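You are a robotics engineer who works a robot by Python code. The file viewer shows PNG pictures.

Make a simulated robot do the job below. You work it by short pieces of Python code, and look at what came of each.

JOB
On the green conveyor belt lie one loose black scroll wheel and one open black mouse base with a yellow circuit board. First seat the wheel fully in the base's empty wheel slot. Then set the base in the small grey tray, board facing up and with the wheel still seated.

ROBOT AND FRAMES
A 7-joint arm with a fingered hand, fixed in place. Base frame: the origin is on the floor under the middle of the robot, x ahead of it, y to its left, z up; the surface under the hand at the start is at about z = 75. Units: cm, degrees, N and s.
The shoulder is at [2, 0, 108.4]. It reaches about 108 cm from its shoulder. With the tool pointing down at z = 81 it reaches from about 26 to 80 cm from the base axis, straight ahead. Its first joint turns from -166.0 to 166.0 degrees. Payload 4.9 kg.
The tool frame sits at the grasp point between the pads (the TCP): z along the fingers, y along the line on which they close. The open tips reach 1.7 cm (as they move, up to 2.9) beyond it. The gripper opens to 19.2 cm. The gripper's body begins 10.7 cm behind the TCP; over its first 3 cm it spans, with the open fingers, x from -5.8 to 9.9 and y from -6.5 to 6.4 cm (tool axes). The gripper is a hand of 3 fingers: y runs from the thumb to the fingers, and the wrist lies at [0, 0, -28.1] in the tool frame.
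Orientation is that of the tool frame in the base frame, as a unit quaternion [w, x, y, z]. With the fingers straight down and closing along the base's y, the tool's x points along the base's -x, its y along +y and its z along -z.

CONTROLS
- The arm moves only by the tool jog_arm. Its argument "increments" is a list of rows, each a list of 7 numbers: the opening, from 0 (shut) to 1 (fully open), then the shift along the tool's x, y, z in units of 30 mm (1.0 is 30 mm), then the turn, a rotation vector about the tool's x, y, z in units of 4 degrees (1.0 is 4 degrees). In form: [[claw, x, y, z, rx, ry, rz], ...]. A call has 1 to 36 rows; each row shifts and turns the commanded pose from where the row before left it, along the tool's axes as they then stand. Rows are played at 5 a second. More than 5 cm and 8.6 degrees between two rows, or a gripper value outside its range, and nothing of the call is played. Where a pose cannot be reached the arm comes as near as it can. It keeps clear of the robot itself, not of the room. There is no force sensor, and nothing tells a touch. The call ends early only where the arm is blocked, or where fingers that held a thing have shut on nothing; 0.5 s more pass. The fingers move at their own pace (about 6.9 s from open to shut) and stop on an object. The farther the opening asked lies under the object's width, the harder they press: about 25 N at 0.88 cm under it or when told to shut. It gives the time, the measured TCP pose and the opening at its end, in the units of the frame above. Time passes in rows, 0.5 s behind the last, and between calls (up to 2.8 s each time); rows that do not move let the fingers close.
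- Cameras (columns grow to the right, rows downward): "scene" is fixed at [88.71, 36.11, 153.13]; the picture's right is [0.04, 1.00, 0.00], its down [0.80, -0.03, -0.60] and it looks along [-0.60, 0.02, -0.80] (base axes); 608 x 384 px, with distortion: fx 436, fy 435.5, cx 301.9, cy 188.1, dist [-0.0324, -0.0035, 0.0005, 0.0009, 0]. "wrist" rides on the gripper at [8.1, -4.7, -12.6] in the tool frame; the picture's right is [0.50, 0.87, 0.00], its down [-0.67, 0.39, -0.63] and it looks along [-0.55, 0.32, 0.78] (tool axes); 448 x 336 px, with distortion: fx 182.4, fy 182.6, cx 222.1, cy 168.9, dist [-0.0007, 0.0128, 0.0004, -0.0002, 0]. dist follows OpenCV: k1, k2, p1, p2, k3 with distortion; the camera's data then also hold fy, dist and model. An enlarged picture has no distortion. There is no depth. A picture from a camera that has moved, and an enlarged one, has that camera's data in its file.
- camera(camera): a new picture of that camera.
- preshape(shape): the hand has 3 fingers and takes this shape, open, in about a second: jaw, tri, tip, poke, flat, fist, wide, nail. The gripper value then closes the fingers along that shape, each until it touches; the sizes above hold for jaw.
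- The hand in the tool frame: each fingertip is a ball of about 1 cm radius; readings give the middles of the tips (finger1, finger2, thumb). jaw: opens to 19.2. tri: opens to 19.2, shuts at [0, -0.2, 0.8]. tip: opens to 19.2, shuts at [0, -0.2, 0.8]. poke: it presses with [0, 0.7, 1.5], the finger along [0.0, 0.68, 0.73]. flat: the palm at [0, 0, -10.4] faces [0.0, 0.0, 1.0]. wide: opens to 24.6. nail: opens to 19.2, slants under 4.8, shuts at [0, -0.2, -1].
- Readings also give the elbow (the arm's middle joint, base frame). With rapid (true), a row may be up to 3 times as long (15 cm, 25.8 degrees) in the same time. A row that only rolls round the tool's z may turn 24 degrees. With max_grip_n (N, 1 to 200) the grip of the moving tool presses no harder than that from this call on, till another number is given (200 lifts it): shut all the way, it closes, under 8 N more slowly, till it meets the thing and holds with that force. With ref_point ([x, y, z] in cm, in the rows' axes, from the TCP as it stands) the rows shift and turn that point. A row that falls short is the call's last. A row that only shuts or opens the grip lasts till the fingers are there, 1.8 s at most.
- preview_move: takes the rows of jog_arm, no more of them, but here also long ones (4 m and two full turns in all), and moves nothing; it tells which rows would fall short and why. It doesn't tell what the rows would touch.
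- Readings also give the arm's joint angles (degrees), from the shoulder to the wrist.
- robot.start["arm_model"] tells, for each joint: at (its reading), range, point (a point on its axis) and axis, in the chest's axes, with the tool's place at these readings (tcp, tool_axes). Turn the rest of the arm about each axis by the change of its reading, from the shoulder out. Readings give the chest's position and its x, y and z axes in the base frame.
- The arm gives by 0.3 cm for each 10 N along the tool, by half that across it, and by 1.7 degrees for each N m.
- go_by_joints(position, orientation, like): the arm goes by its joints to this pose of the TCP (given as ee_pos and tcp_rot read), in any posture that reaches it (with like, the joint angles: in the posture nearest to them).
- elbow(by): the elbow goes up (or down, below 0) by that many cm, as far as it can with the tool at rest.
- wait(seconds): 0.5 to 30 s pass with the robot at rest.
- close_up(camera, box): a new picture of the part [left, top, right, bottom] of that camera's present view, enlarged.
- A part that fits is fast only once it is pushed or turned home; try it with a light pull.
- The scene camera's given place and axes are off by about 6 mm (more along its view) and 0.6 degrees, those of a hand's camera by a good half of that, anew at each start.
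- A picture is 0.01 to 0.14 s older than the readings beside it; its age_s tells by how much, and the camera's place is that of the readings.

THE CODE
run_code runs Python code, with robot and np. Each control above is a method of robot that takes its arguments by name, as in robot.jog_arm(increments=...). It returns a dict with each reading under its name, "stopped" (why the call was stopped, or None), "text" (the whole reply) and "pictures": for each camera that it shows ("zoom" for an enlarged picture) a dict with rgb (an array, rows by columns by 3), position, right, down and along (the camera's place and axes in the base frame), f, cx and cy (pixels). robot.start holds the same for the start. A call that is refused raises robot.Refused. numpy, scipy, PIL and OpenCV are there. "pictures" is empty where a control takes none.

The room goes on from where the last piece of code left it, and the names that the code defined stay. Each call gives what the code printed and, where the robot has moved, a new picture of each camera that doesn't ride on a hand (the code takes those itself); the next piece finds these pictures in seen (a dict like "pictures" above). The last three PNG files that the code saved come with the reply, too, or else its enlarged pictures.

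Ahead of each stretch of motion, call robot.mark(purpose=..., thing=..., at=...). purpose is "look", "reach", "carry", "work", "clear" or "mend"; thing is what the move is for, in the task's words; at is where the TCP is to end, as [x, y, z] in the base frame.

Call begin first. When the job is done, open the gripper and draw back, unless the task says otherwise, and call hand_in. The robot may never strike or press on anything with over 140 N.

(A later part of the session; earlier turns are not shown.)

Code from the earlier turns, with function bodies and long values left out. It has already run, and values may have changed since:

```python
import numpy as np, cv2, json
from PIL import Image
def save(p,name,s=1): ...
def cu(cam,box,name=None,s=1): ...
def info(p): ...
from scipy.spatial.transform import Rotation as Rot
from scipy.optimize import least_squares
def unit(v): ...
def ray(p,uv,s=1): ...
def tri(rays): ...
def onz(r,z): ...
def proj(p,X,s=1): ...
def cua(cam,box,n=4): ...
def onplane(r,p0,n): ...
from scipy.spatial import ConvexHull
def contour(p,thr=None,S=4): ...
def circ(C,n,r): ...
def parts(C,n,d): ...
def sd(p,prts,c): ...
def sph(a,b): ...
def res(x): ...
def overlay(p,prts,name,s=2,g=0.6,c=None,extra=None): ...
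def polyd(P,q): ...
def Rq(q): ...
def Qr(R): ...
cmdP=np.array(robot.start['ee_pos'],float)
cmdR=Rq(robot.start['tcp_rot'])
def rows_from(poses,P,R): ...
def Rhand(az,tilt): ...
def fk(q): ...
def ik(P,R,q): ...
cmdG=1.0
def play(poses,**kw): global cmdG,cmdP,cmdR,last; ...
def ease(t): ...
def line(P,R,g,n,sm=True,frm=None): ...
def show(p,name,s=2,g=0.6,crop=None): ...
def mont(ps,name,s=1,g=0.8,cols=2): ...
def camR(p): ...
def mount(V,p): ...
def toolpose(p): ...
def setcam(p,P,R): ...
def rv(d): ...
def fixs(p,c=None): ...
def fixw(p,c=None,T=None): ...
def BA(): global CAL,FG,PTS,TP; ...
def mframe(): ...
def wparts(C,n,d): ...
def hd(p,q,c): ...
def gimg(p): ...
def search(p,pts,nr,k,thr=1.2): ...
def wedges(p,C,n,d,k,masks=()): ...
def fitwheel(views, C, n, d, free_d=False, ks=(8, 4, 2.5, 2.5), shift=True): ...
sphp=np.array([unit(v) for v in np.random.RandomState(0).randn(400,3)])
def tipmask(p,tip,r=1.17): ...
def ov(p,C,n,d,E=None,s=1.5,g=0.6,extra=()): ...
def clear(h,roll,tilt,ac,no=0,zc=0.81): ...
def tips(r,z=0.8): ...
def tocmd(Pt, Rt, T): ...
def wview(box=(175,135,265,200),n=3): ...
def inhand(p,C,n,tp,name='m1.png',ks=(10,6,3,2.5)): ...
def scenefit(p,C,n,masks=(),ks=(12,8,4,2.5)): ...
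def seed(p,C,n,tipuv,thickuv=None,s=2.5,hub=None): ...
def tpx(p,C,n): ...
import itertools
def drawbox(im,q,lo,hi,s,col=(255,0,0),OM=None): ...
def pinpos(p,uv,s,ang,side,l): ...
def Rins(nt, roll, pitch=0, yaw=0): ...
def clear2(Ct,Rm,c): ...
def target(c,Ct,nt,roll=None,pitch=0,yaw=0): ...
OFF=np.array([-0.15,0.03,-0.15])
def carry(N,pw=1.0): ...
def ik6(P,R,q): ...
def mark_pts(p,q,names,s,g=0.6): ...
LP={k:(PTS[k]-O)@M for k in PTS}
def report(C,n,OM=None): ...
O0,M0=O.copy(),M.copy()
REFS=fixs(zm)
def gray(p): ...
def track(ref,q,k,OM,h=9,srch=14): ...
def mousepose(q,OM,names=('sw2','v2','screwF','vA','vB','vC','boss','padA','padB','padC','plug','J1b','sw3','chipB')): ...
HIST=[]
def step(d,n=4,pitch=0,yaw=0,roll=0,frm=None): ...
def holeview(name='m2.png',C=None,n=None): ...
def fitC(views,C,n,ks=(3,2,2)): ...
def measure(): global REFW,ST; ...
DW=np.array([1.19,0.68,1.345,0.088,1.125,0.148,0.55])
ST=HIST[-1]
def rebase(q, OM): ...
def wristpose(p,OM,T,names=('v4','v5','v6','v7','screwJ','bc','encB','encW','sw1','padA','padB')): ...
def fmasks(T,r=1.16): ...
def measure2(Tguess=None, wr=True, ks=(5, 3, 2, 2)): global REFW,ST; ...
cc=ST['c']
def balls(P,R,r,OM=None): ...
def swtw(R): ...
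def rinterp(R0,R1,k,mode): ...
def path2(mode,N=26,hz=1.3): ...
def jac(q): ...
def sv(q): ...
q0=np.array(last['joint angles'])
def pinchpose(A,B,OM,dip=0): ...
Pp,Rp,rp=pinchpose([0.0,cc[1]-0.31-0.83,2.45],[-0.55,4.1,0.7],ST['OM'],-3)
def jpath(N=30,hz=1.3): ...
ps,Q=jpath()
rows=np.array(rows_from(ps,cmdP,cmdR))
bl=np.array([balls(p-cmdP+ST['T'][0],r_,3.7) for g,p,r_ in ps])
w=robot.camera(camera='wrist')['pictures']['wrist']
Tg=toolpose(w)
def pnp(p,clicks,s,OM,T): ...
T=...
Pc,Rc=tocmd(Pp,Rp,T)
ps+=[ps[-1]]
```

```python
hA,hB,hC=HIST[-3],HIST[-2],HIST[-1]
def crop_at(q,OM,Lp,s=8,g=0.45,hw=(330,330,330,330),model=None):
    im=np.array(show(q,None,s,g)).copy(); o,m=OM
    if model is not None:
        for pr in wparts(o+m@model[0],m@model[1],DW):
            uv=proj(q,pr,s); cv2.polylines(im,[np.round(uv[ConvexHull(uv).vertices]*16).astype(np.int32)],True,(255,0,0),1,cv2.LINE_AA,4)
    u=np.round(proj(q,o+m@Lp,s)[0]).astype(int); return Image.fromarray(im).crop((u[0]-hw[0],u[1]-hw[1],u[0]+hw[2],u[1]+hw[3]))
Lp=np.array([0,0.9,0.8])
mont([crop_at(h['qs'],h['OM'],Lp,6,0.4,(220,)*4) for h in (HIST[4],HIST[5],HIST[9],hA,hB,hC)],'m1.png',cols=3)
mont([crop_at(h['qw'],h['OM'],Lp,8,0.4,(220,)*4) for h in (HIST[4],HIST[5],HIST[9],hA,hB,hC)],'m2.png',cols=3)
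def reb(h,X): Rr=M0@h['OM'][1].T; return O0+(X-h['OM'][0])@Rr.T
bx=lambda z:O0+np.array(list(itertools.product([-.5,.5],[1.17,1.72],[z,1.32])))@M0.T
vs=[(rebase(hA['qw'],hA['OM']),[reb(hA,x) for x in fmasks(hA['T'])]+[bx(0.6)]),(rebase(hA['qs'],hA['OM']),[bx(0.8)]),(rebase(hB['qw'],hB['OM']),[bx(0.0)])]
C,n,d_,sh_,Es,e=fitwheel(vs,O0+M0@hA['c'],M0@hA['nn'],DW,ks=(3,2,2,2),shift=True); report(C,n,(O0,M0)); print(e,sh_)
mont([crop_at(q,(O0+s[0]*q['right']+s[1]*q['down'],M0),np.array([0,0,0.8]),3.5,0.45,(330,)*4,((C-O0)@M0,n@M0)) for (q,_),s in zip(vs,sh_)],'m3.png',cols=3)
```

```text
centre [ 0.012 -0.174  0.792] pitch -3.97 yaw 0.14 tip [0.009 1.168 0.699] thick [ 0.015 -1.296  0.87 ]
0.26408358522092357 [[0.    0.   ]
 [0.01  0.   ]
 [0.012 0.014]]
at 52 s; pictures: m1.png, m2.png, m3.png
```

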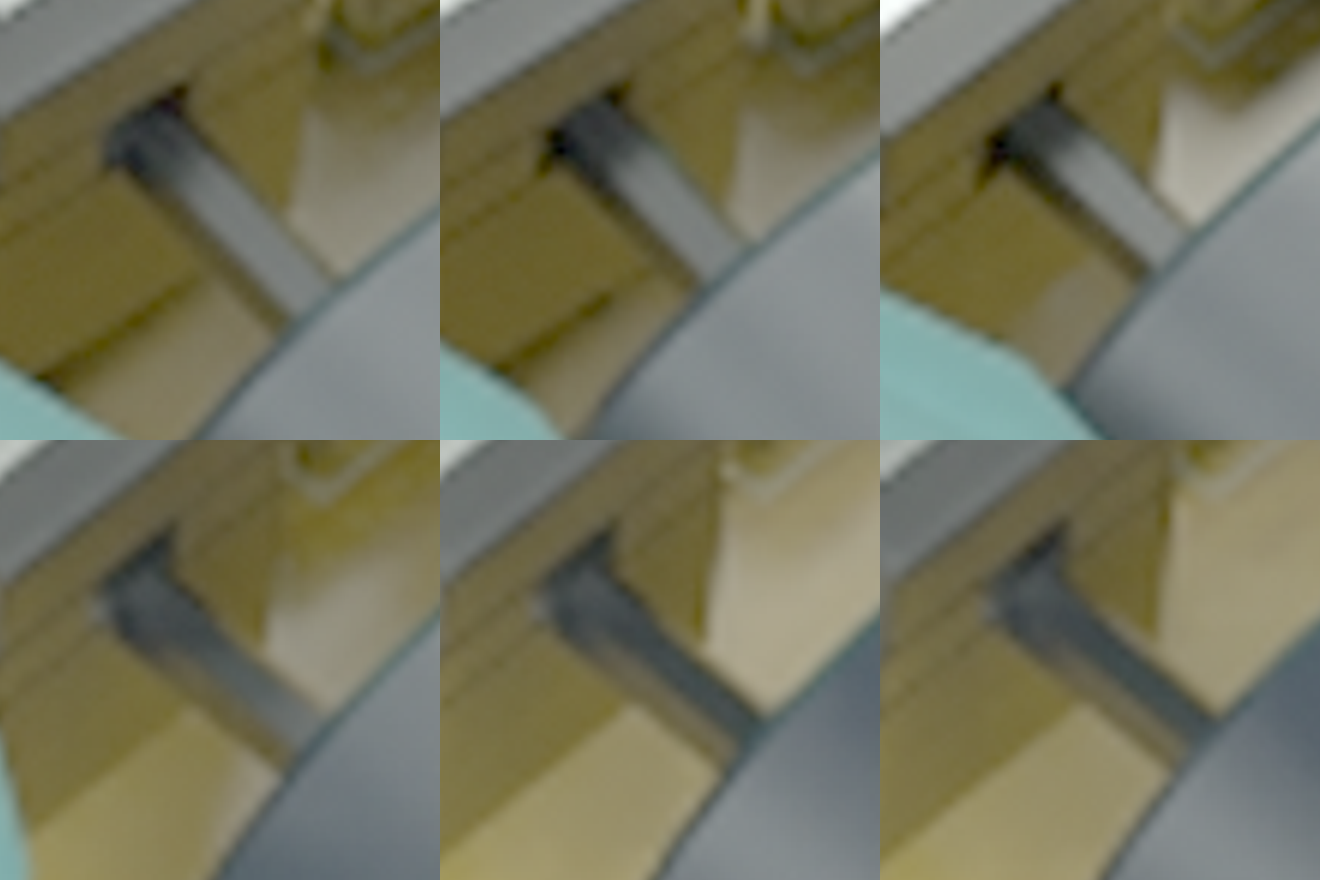

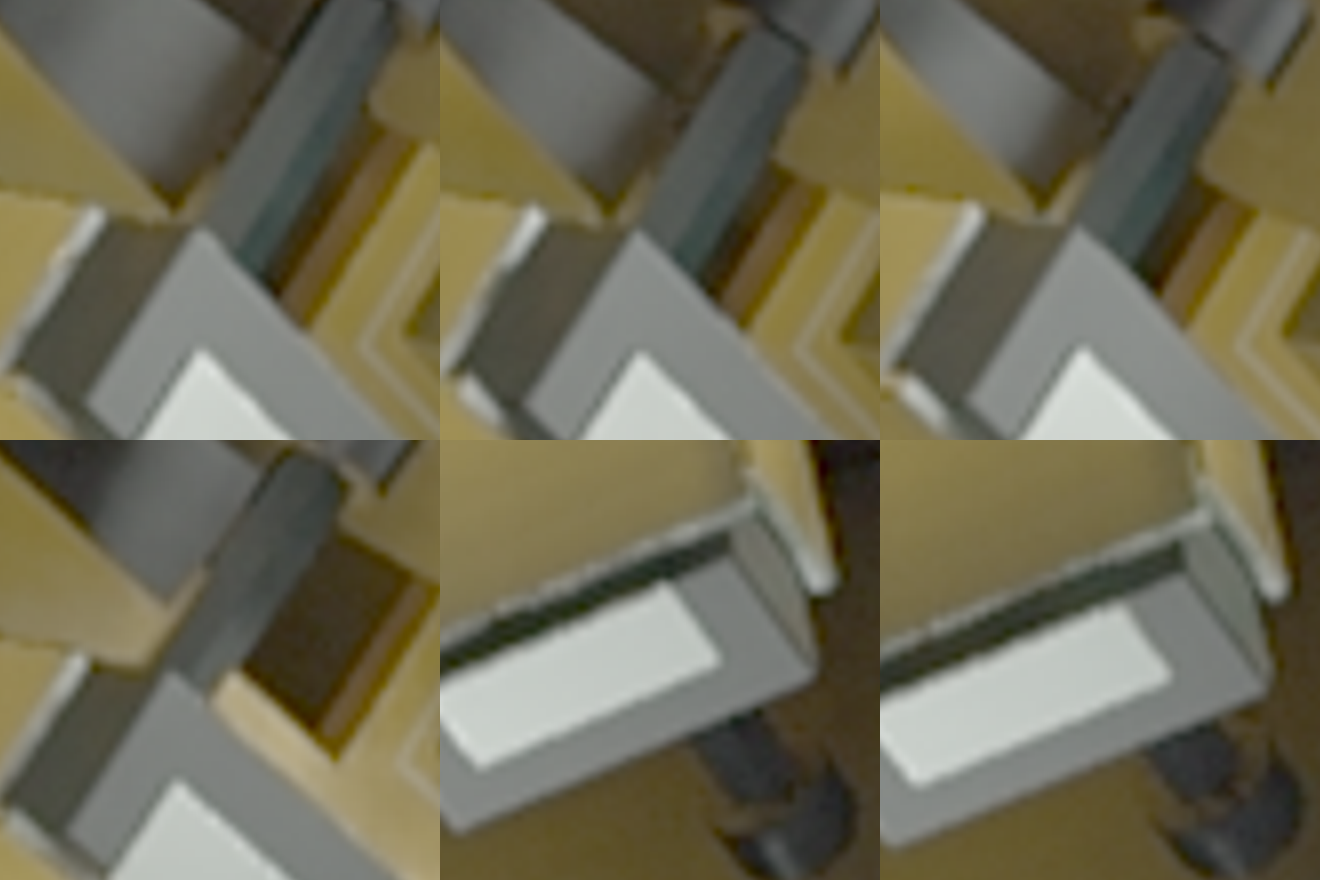

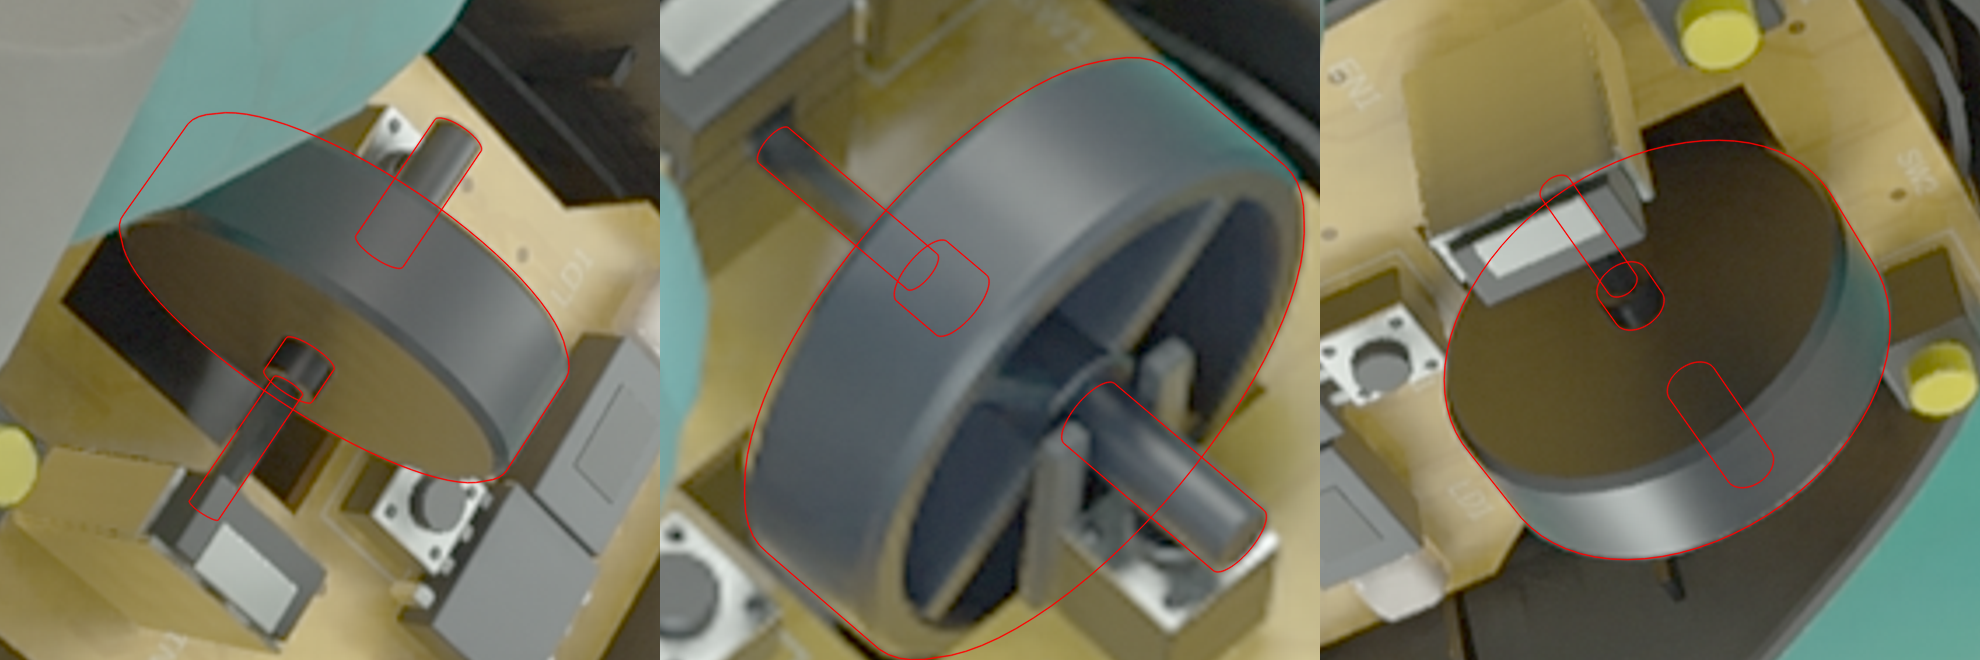

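```python
OM=hB['OM']; ST.update(OM=OM,c=(C-O0)@M0,nn=n@M0)
ST['T']=wristpose(ST['pw'],OM,ST['T']); print(balls(*ST['T'],3.52))
Pp,Rp,rp=pinchpose([0.0,-1.86,2.0],[-0.55,4.35,0.95],OM,-2); print(Pp,rp,2*(rp-0.97))
Pc,Rc=tocmd(Pp,Rp,ST['T']); g1=2*(rp-0.96)/19.2
ps=line(Pc,Rc,g1,7); ps=[(g1,p,r_) for g,p,r_ in ps]; ps+=[ps[-1]]*2
for g,p,r_ in ps[:7]: print(balls(p-cmdP+ST['T'][0],r_*cmdR.inv()*ST['T'][1],rp).ravel())
robot.mark(purpose='mend',thing='black scroll wheel',at=np.round(Pp,2).tolist())
r=play(ps)
def mousepose(q,OM,names=None):
    names=('sw1','encW','v3','v4','v5','v6','v7','mid','J1b','chipB','boss','padA','padB','padC','plug','sw2','v1','v2')
    ob=[(k,)+track(REFS,q,k,OM,7,14) for k in names]; ob=[o for o in ob if o[2]>0.88]
    def mk(x): return O0+x[:3]*[1,1,0],Rot.from_euler('z',x[2],degrees=True).as_matrix()@M0
    def f(x):
        o,m=mk(x); return np.concatenate([proj(q,o+m@LP[k])[0]-u for k,u,c in ob])
    x=np.zeros(3)
    for ls in ('soft_l1','cauchy'): s=least_squares(f,x,loss=ls,f_scale=0.2); x=s.x
    print('base shift f,a',(s.x*[1,1,0]@M0)[:2],'yaw',round(s.x[2],2),'n',len(ob),'res',np.round(np.median(np.abs(s.fun)),2)); return mk(s.x)
def look(rr):
    h=ST; OM=h['OM']; T=h['T']; ex=[T[0]+T[1].apply(t+0.97*sphp) for t in tips(rr,0.74)]; C=OM[0]+OM[1]@h['c']; n=OM[1]@h['nn']
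    ov(h['qw'],C,n,DW,None,3,0.6,ex).save('m1.png'); print(balls(*T,rr))
    mont([crop_at(x['qs'],x['OM'],Lp,6,0.4,(220,)*4) for x in (HIST[4],HIST[-2],HIST[-1])],'m3.png',cols=3)
measure2(ks=(2,2)); look(rp)
```

```text
wrist reg ['v1', 'v3', 'c1', 'sw1', 'sw2', 'mid', 'encW', 'chipB', 'padA', 'boss'] res 0.08 moved [ 0.025 -0.015 -0.003]
[[ 4.784  1.931  1.803]
 [-0.157 -1.577  2.484]
 [-0.751  4.199  0.624]]
[40.923 45.168 77.949] 3.6500730586295576 5.360146117259115
[ 4.927  1.936  1.801 -0.198 -1.702  2.486 -0.812  4.303  0.606]
[ 4.964  1.908  1.78  -0.167 -1.729  2.412 -0.773  4.313  0.656]
[ 5.015  1.871  1.752 -0.126 -1.765  2.312 -0.72   4.326  0.725]
[ 5.071  1.832  1.721 -0.081 -1.801  2.202 -0.661  4.337  0.803]
[ 5.121  1.796  1.692 -0.041 -1.832  2.102 -0.606  4.345  0.875]
[ 5.158  1.769  1.671 -0.011 -1.852  2.028 -0.566  4.349  0.929]
[ 5.173  1.759  1.663 -0.    -1.86   2.    -0.55   4.35   0.95 ]
clock: 53.6
ee_pos: [40.98, 45.32, 77.94]
tcp_rot: [0.036, 0.13, 0.988, 0.078]
finger_gap: 5.31
shape: jaw
fingertips: [[3.11, 1.78, 0.78], [-3.11, 1.87, 0.7], [-0.01, -3.73, 0.81]]
joint angles: [-55.8, 18.5, 35.1, 82.8, 0.5, 33.8, -19.6]
elbow: [14.73, 18.52, 133.05]
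joints allow a turn about the tool's z of: [190.0, -150.0]
chest position: [0.12, -0.12, 108.63]
chest axes: [[1.0, 0.0004, -0.001], [-0.0004, 1.0, 0.001], [0.001, -0.001, 1.0]]
stopped None | meas-cmd [-0.133  0.15  -0.033] [ 0.001  0.071 -0.018]
base shift f,a [-0.096  0.871] yaw 7.09 n 12 res 0.13
wrist reg ['v2', 'v3', 'c1', 'sw1', 'sw2', 'mid', 'encW', 'chipB', 'boss'] res 0.12 moved [-0.006  0.005  0.052]
free 0.25 centre [ 0.017 -0.181  0.803] pitch -3.75 yaw 0.02 tip [0.016 1.161 0.715] thick [ 0.017 -1.303  0.876]
[[ 5.174  1.754  1.741]
 [-0.012 -1.848  2.053]
 [-0.536  4.36   0.979]]
at 54 s; pictures: scene, m2.png, m1.png, m3.png
```

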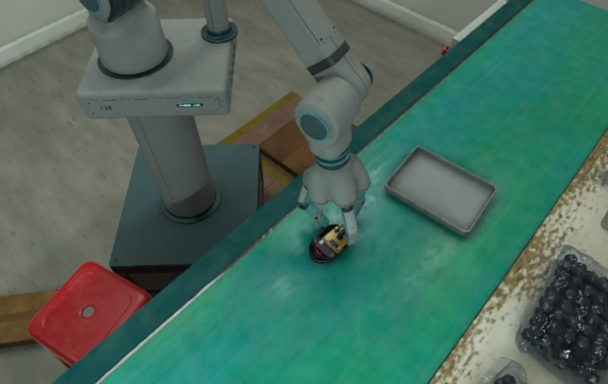

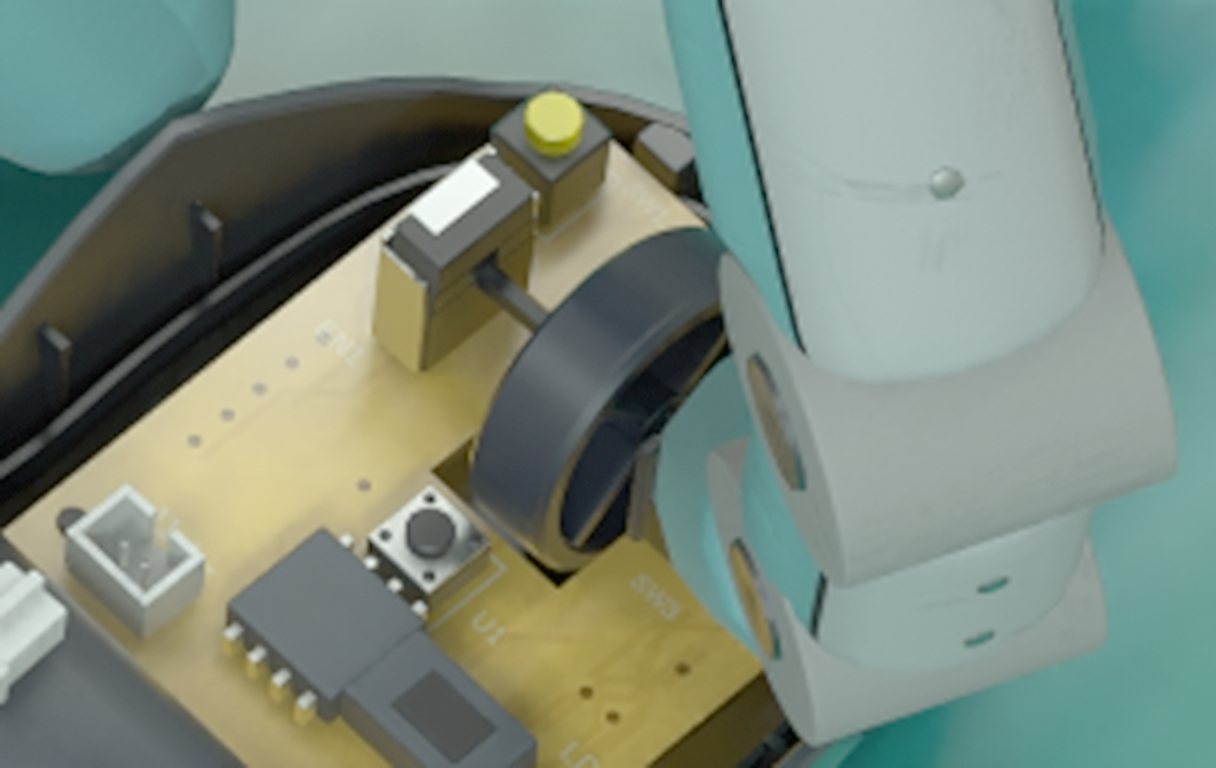

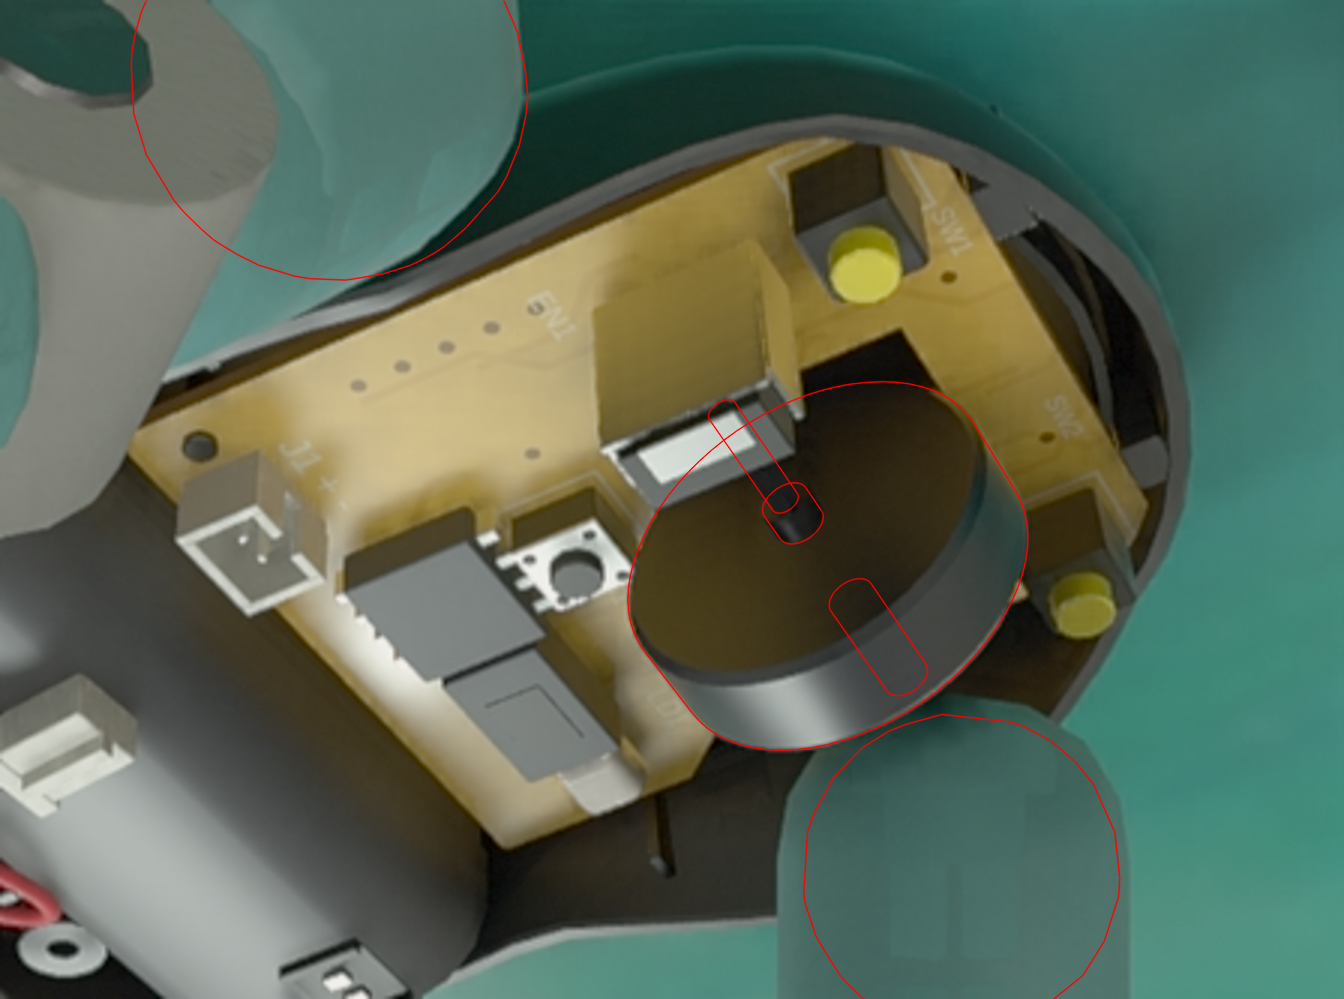

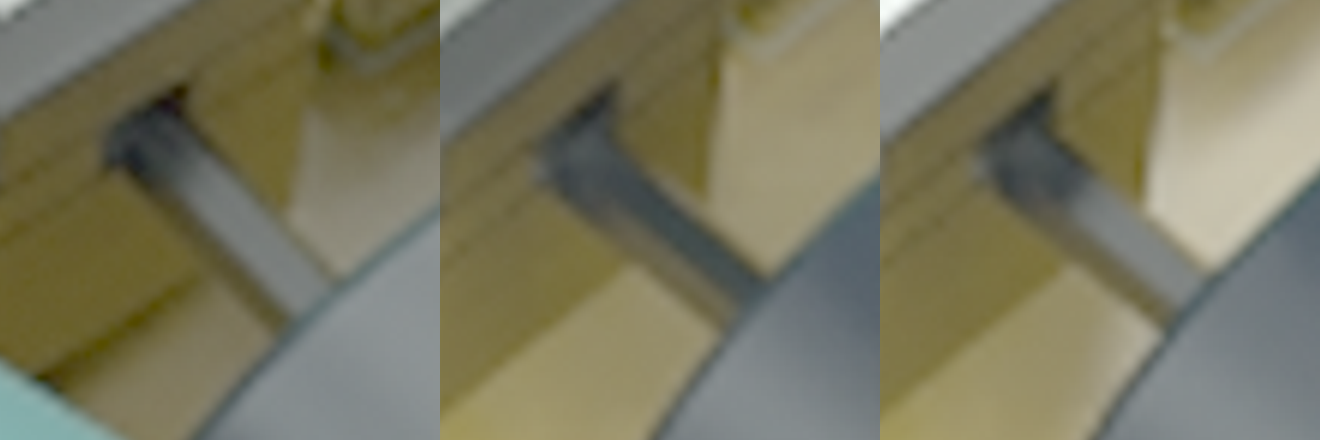

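```python
def shift(d,g=None,n=3,hold=2):
    ps=line(cmdP+ST['OM'][1]@np.array(d),cmdR,cmdG if g is None else g,n); return ps+[ps[-1]]*hold
ps=shift([0.02,0,-0.25])
robot.mark(purpose='work',thing='black scroll wheel',at=np.round(ps[-1][1]+OFF,2).tolist())
r=play(ps); measure2(ks=(4,3,2)); look(rp)
```

```text
clock: 54.7
ee_pos: [40.86, 45.3, 77.56]
tcp_rot: [0.036, 0.13, 0.988, 0.078]
finger_gap: 5.32
shape: jaw
fingertips: [[3.11, 1.78, 0.78], [-3.11, 1.87, 0.7], [-0.01, -3.73, 0.81]]
joint angles: [-55.8, 18.8, 35.2, 82.7, 0.4, 33.5, -19.5]
elbow: [14.78, 18.98, 133.07]
joints allow a turn about the tool's z of: [190.0, -150.0]
chest position: [0.12, -0.12, 108.63]
chest axes: [[1.0, 0.0004, -0.001], [-0.0004, 1.0, 0.001], [0.001, -0.001, 1.0]]
stopped None | meas-cmd [-0.241  0.115 -0.163] [ 0.001  0.071 -0.018]
base shift f,a [-0.099  0.881] yaw 7.16 n 10 res 0.15
wrist reg ['v2', 'v3', 'c1', 'sw1', 'sw2', 'mid', 'encW', 'chipB', 'boss'] res 0.17 moved [ 0.018 -0.054 -0.011]
free 0.23 centre [ 0.011 -0.174  0.859] pitch 0.11 yaw 0.89 tip [-0.01   1.171  0.861] thick [ 0.029 -1.299  0.856]
[[ 5.21   1.691  1.49 ]
 [ 0.026 -1.917  1.783]
 [-0.5    4.292  0.715]]
at 55 s; pictures: scene, m2.png, m1.png, m3.png
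```

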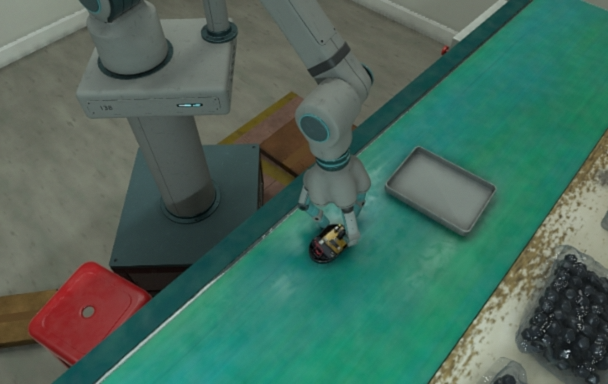

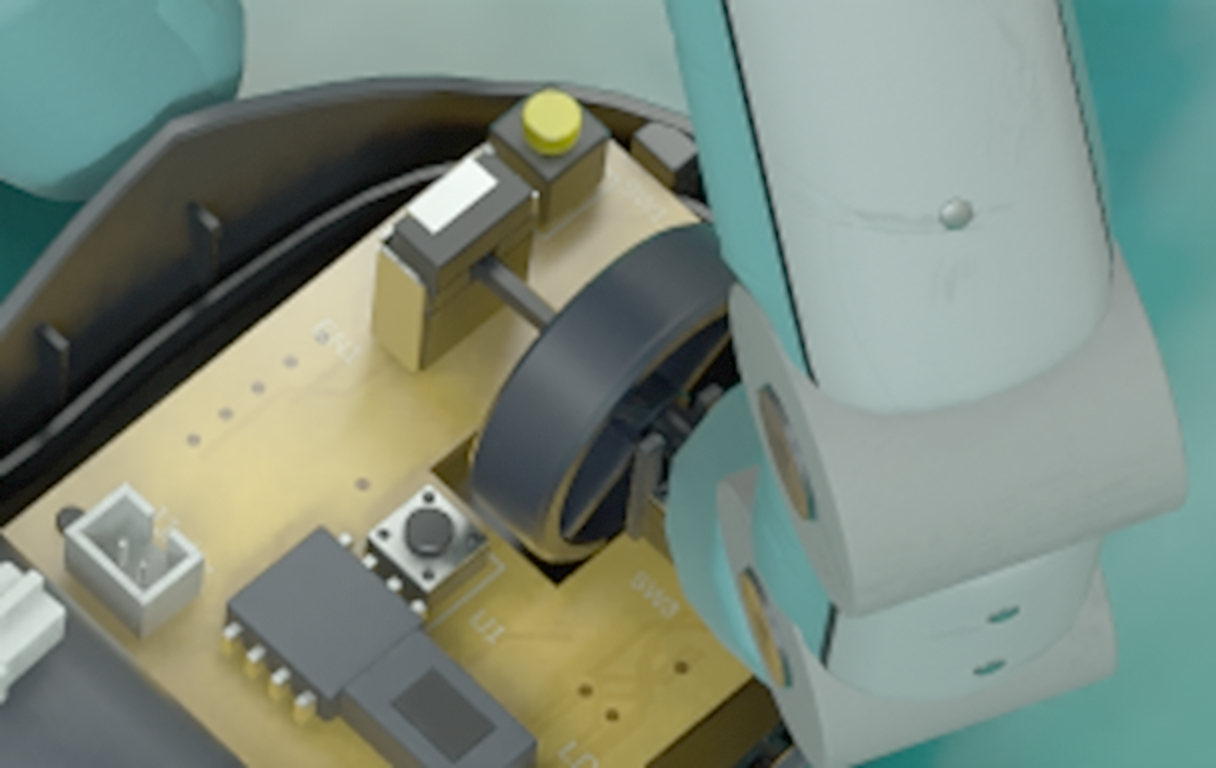

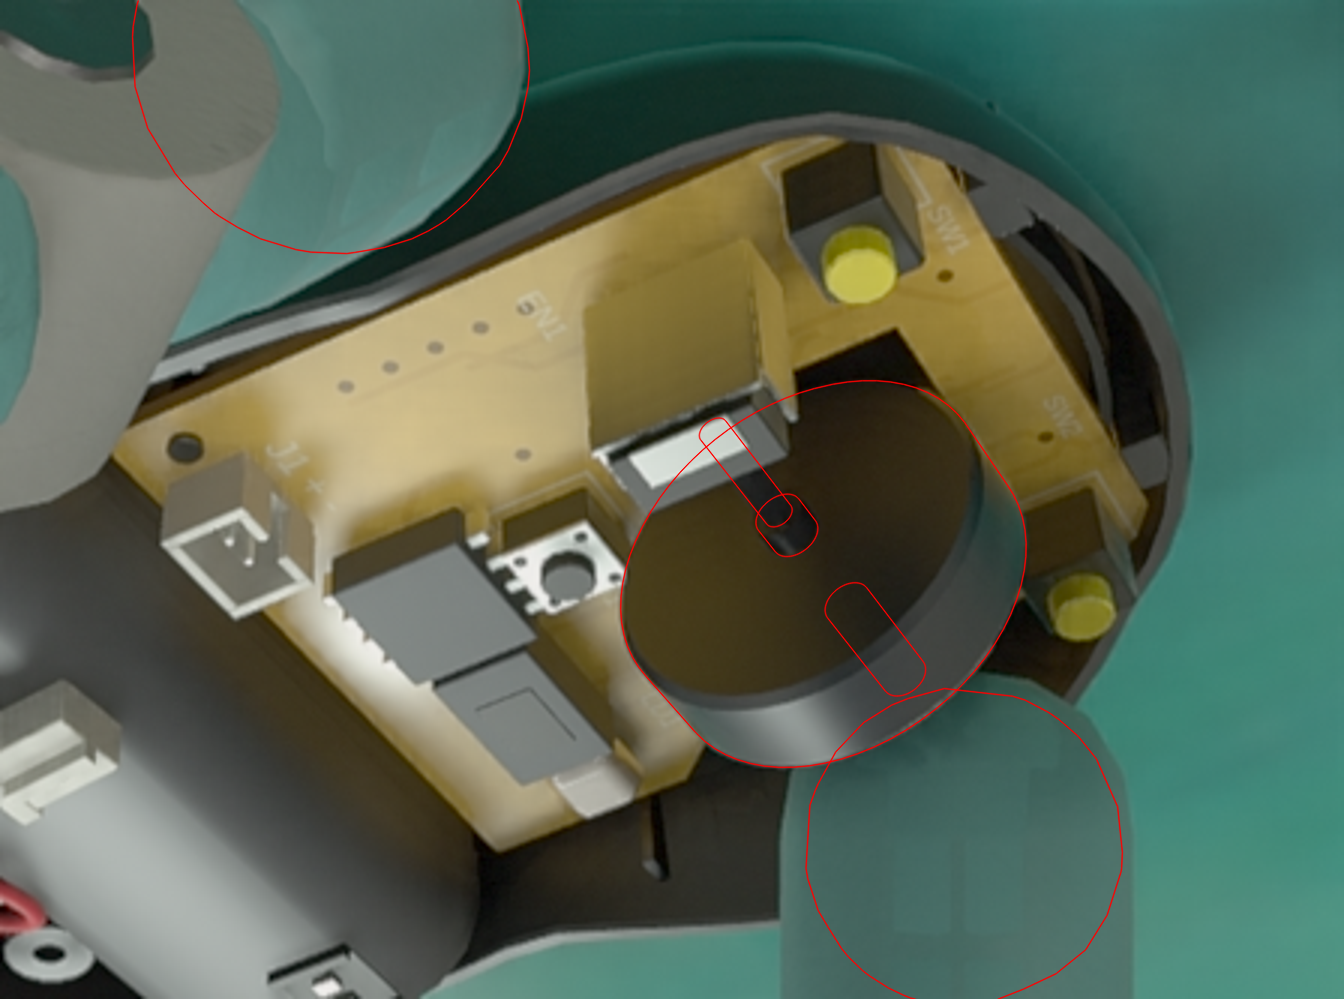

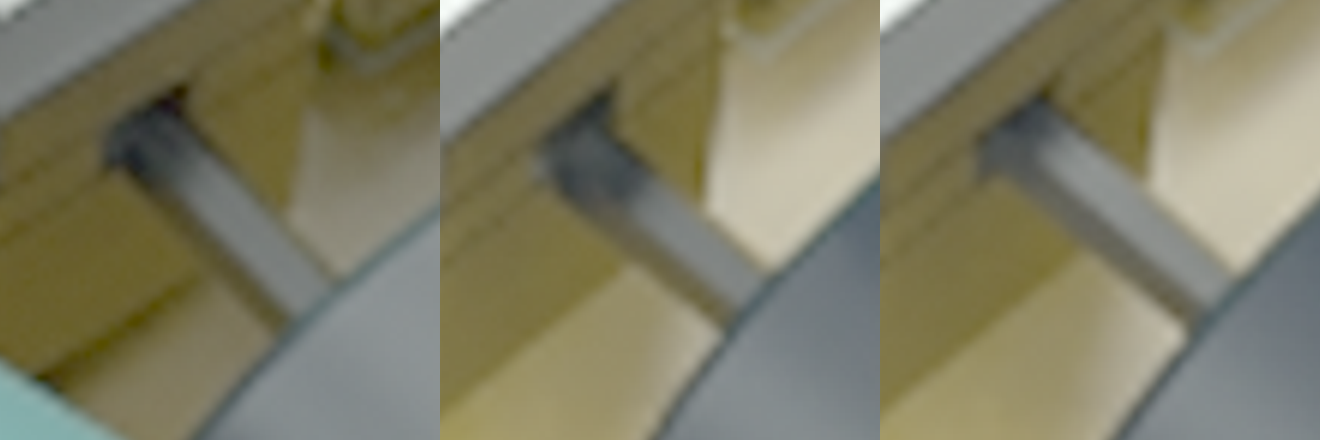

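```python
ps=shift([-0.1,0,0.0],0.255,2,3); ps=[(0.255,p,r_) for g,p,r_ in ps]
robot.mark(purpose='work',thing='black scroll wheel',at=np.round(ps[-1][1]+OFF,2).tolist())
r=play(ps,max_grip_n=2); measure2(ks=(10,6,3,2)); look(3.42)
```

```text
clock: 56.3
ee_pos: [41.08, 45.17, 77.44]
tcp_rot: [0.037, 0.13, 0.988, 0.078]
finger_gap: 4.81
shape: jaw
fingertips: [[2.9, 1.62, 0.85], [-3.01, 1.75, 0.8], [0.03, -3.51, 0.84]]
joint angles: [-55.7, 18.7, 35.2, 82.8, 0.4, 33.4, -19.7]
elbow: [14.74, 18.64, 133.02]
joints allow a turn about the tool's z of: [190.0, -150.0]
chest position: [0.12, -0.12, 108.63]
chest axes: [[1.0, 0.0004, -0.001], [-0.0004, 1.0, 0.001], [0.001, -0.001, 1.0]]
stopped None | meas-cmd [-0.085  0.061 -0.283] [-0.014 -0.042 -0.027]
base shift f,a [-0.106  0.993] yaw 8.15 n 11 res 0.14
wrist reg ['v2', 'v3', 'c1', 'sw1', 'sw2', 'mid', 'encW', 'chipB'] res 0.06 moved [-0.058  0.039 -0.046]
free 0.25 centre [-0.018 -0.055  0.825] pitch 0.36 yaw 0.7 tip [-0.035  1.29   0.833] thick [-0.004 -1.18   0.818]
[[ 4.849  1.511  1.432]
 [-0.073 -1.773  1.708]
 [-0.452  4.054  0.708]]
at 56 s; pictures: scene, m2.png, m1.png, m3.png
```

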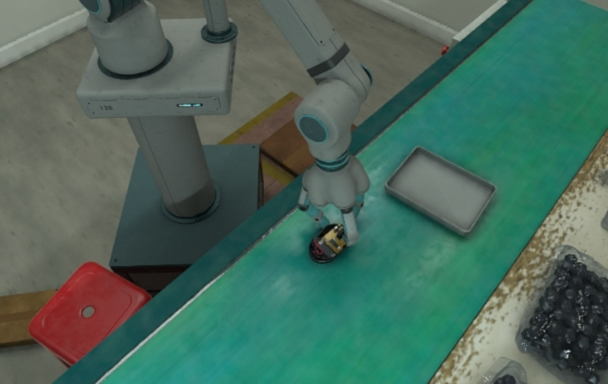

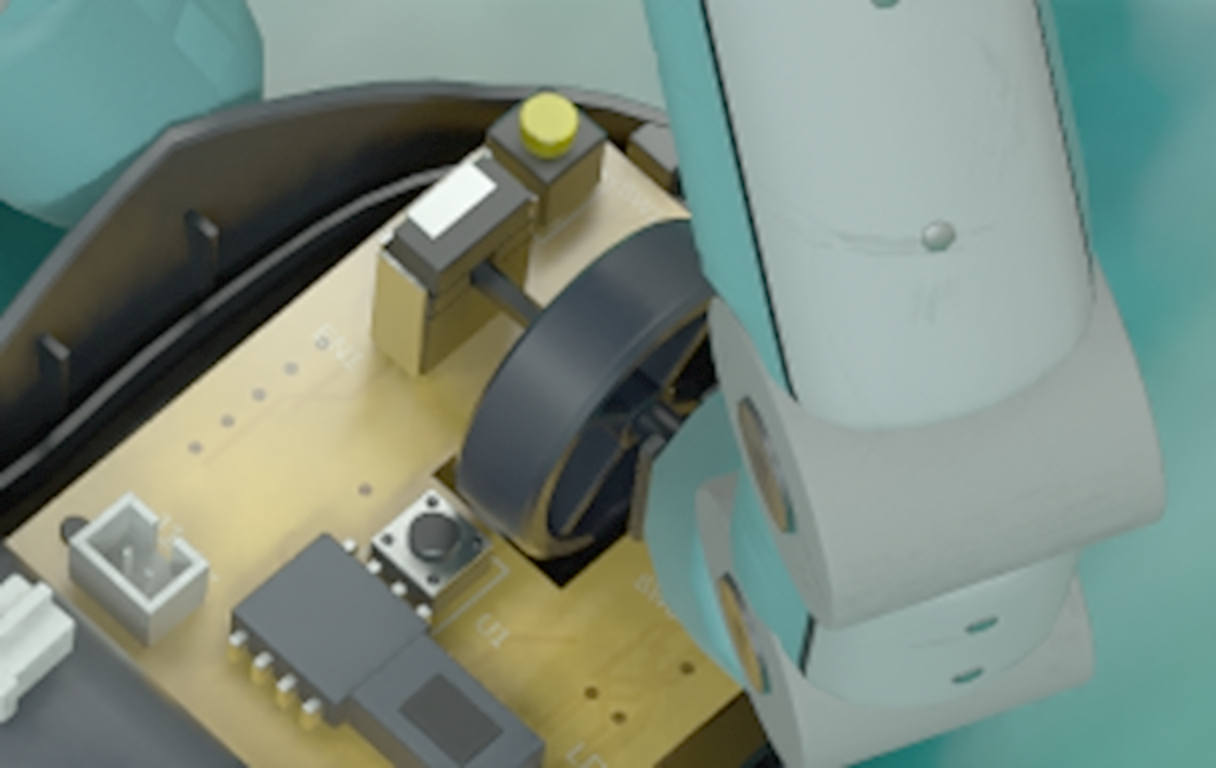

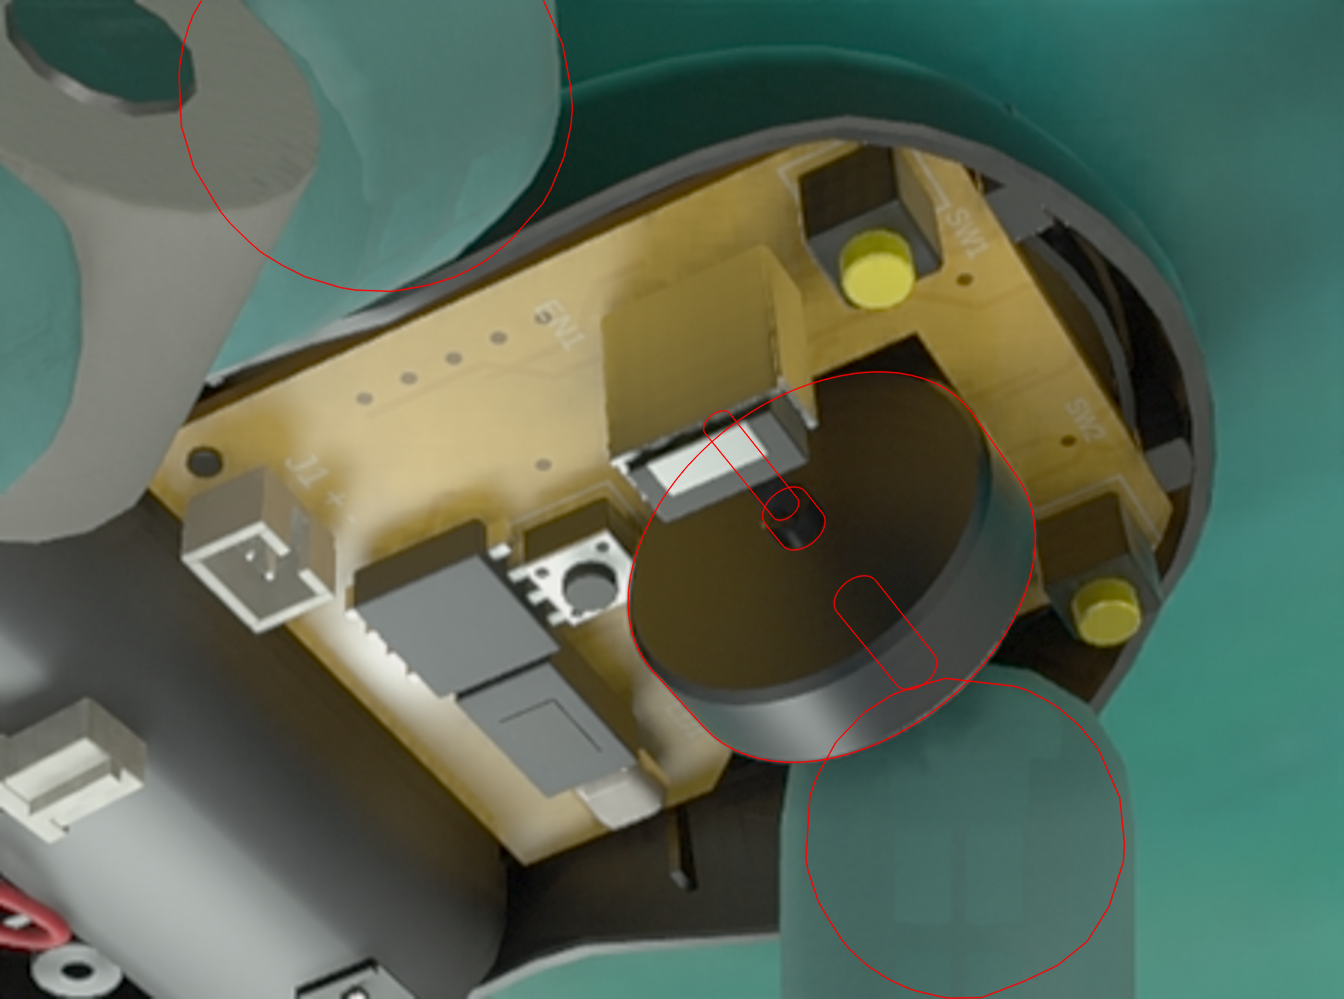

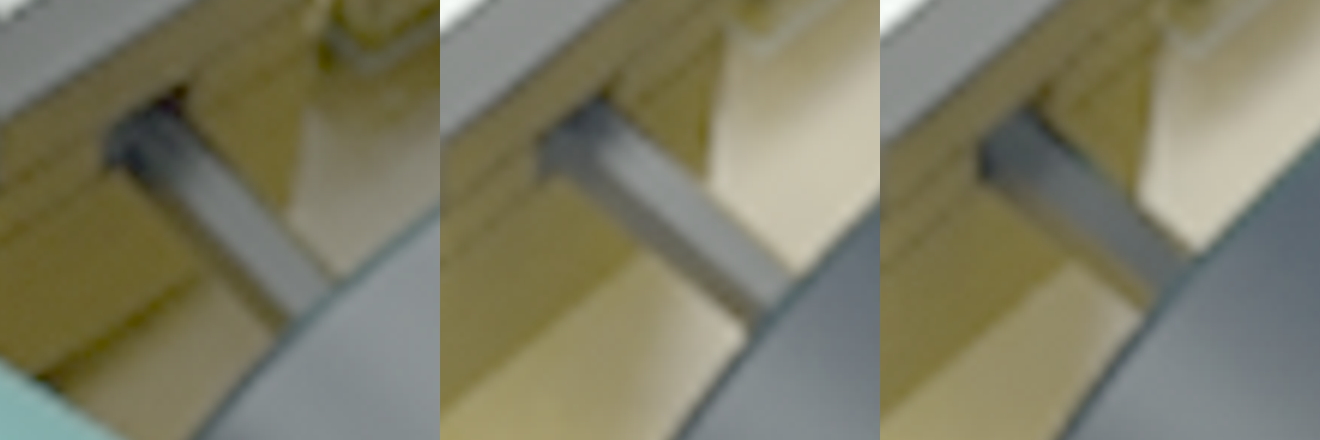

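```python
ps=shift([-0.04,0,-0.03],0.228,2,4); ps=[(0.228,p,r_) for g,p,r_ in ps]
robot.mark(purpose='work',thing='black scroll wheel',at=np.round(ps[-1][1]+OFF,2).tolist())
r=play(ps,max_grip_n=5); measure2(ks=(12,8,4,2)); look(3.25)
```

```text
clock: 58.2
ee_pos: [41.06, 45.19, 77.47]
tcp_rot: [0.037, 0.13, 0.988, 0.078]
finger_gap: 4.32
shape: jaw
fingertips: [[2.57, 1.48, 0.72], [-2.73, 1.64, 0.8], [-0.02, -3.12, 0.79]]
joint angles: [-55.7, 18.7, 35.2, 82.8, 0.4, 33.4, -19.6]
elbow: [14.74, 18.64, 133.02]
joints allow a turn about the tool's z of: [190.0, -150.0]
chest position: [0.12, -0.12, 108.63]
chest axes: [[1.0, 0.0004, -0.001], [-0.0004, 1.0, 0.001], [0.001, -0.001, 1.0]]
stopped None | meas-cmd [-0.131  0.111 -0.223] [-0.014 -0.042 -0.027]
base shift f,a [0.112 0.994] yaw 9.81 n 10 res 0.26
wrist reg ['v2', 'v3', 'c1', 'sw1', 'sw2', 'encW'] res 0.11 moved [ 0.087 -0.004 -0.014]
free 0.25 centre [-0.004  0.146  0.8  ] pitch 1.33 yaw 0.93 tip [-0.025  1.491  0.831] thick [ 0.015 -0.978  0.774]
[[ 4.549  1.371  1.371]
 [-0.221 -1.602  1.665]
 [-0.414  3.937  0.683]]
at 58 s; pictures: scene, m2.png, m1.png, m3.png
```

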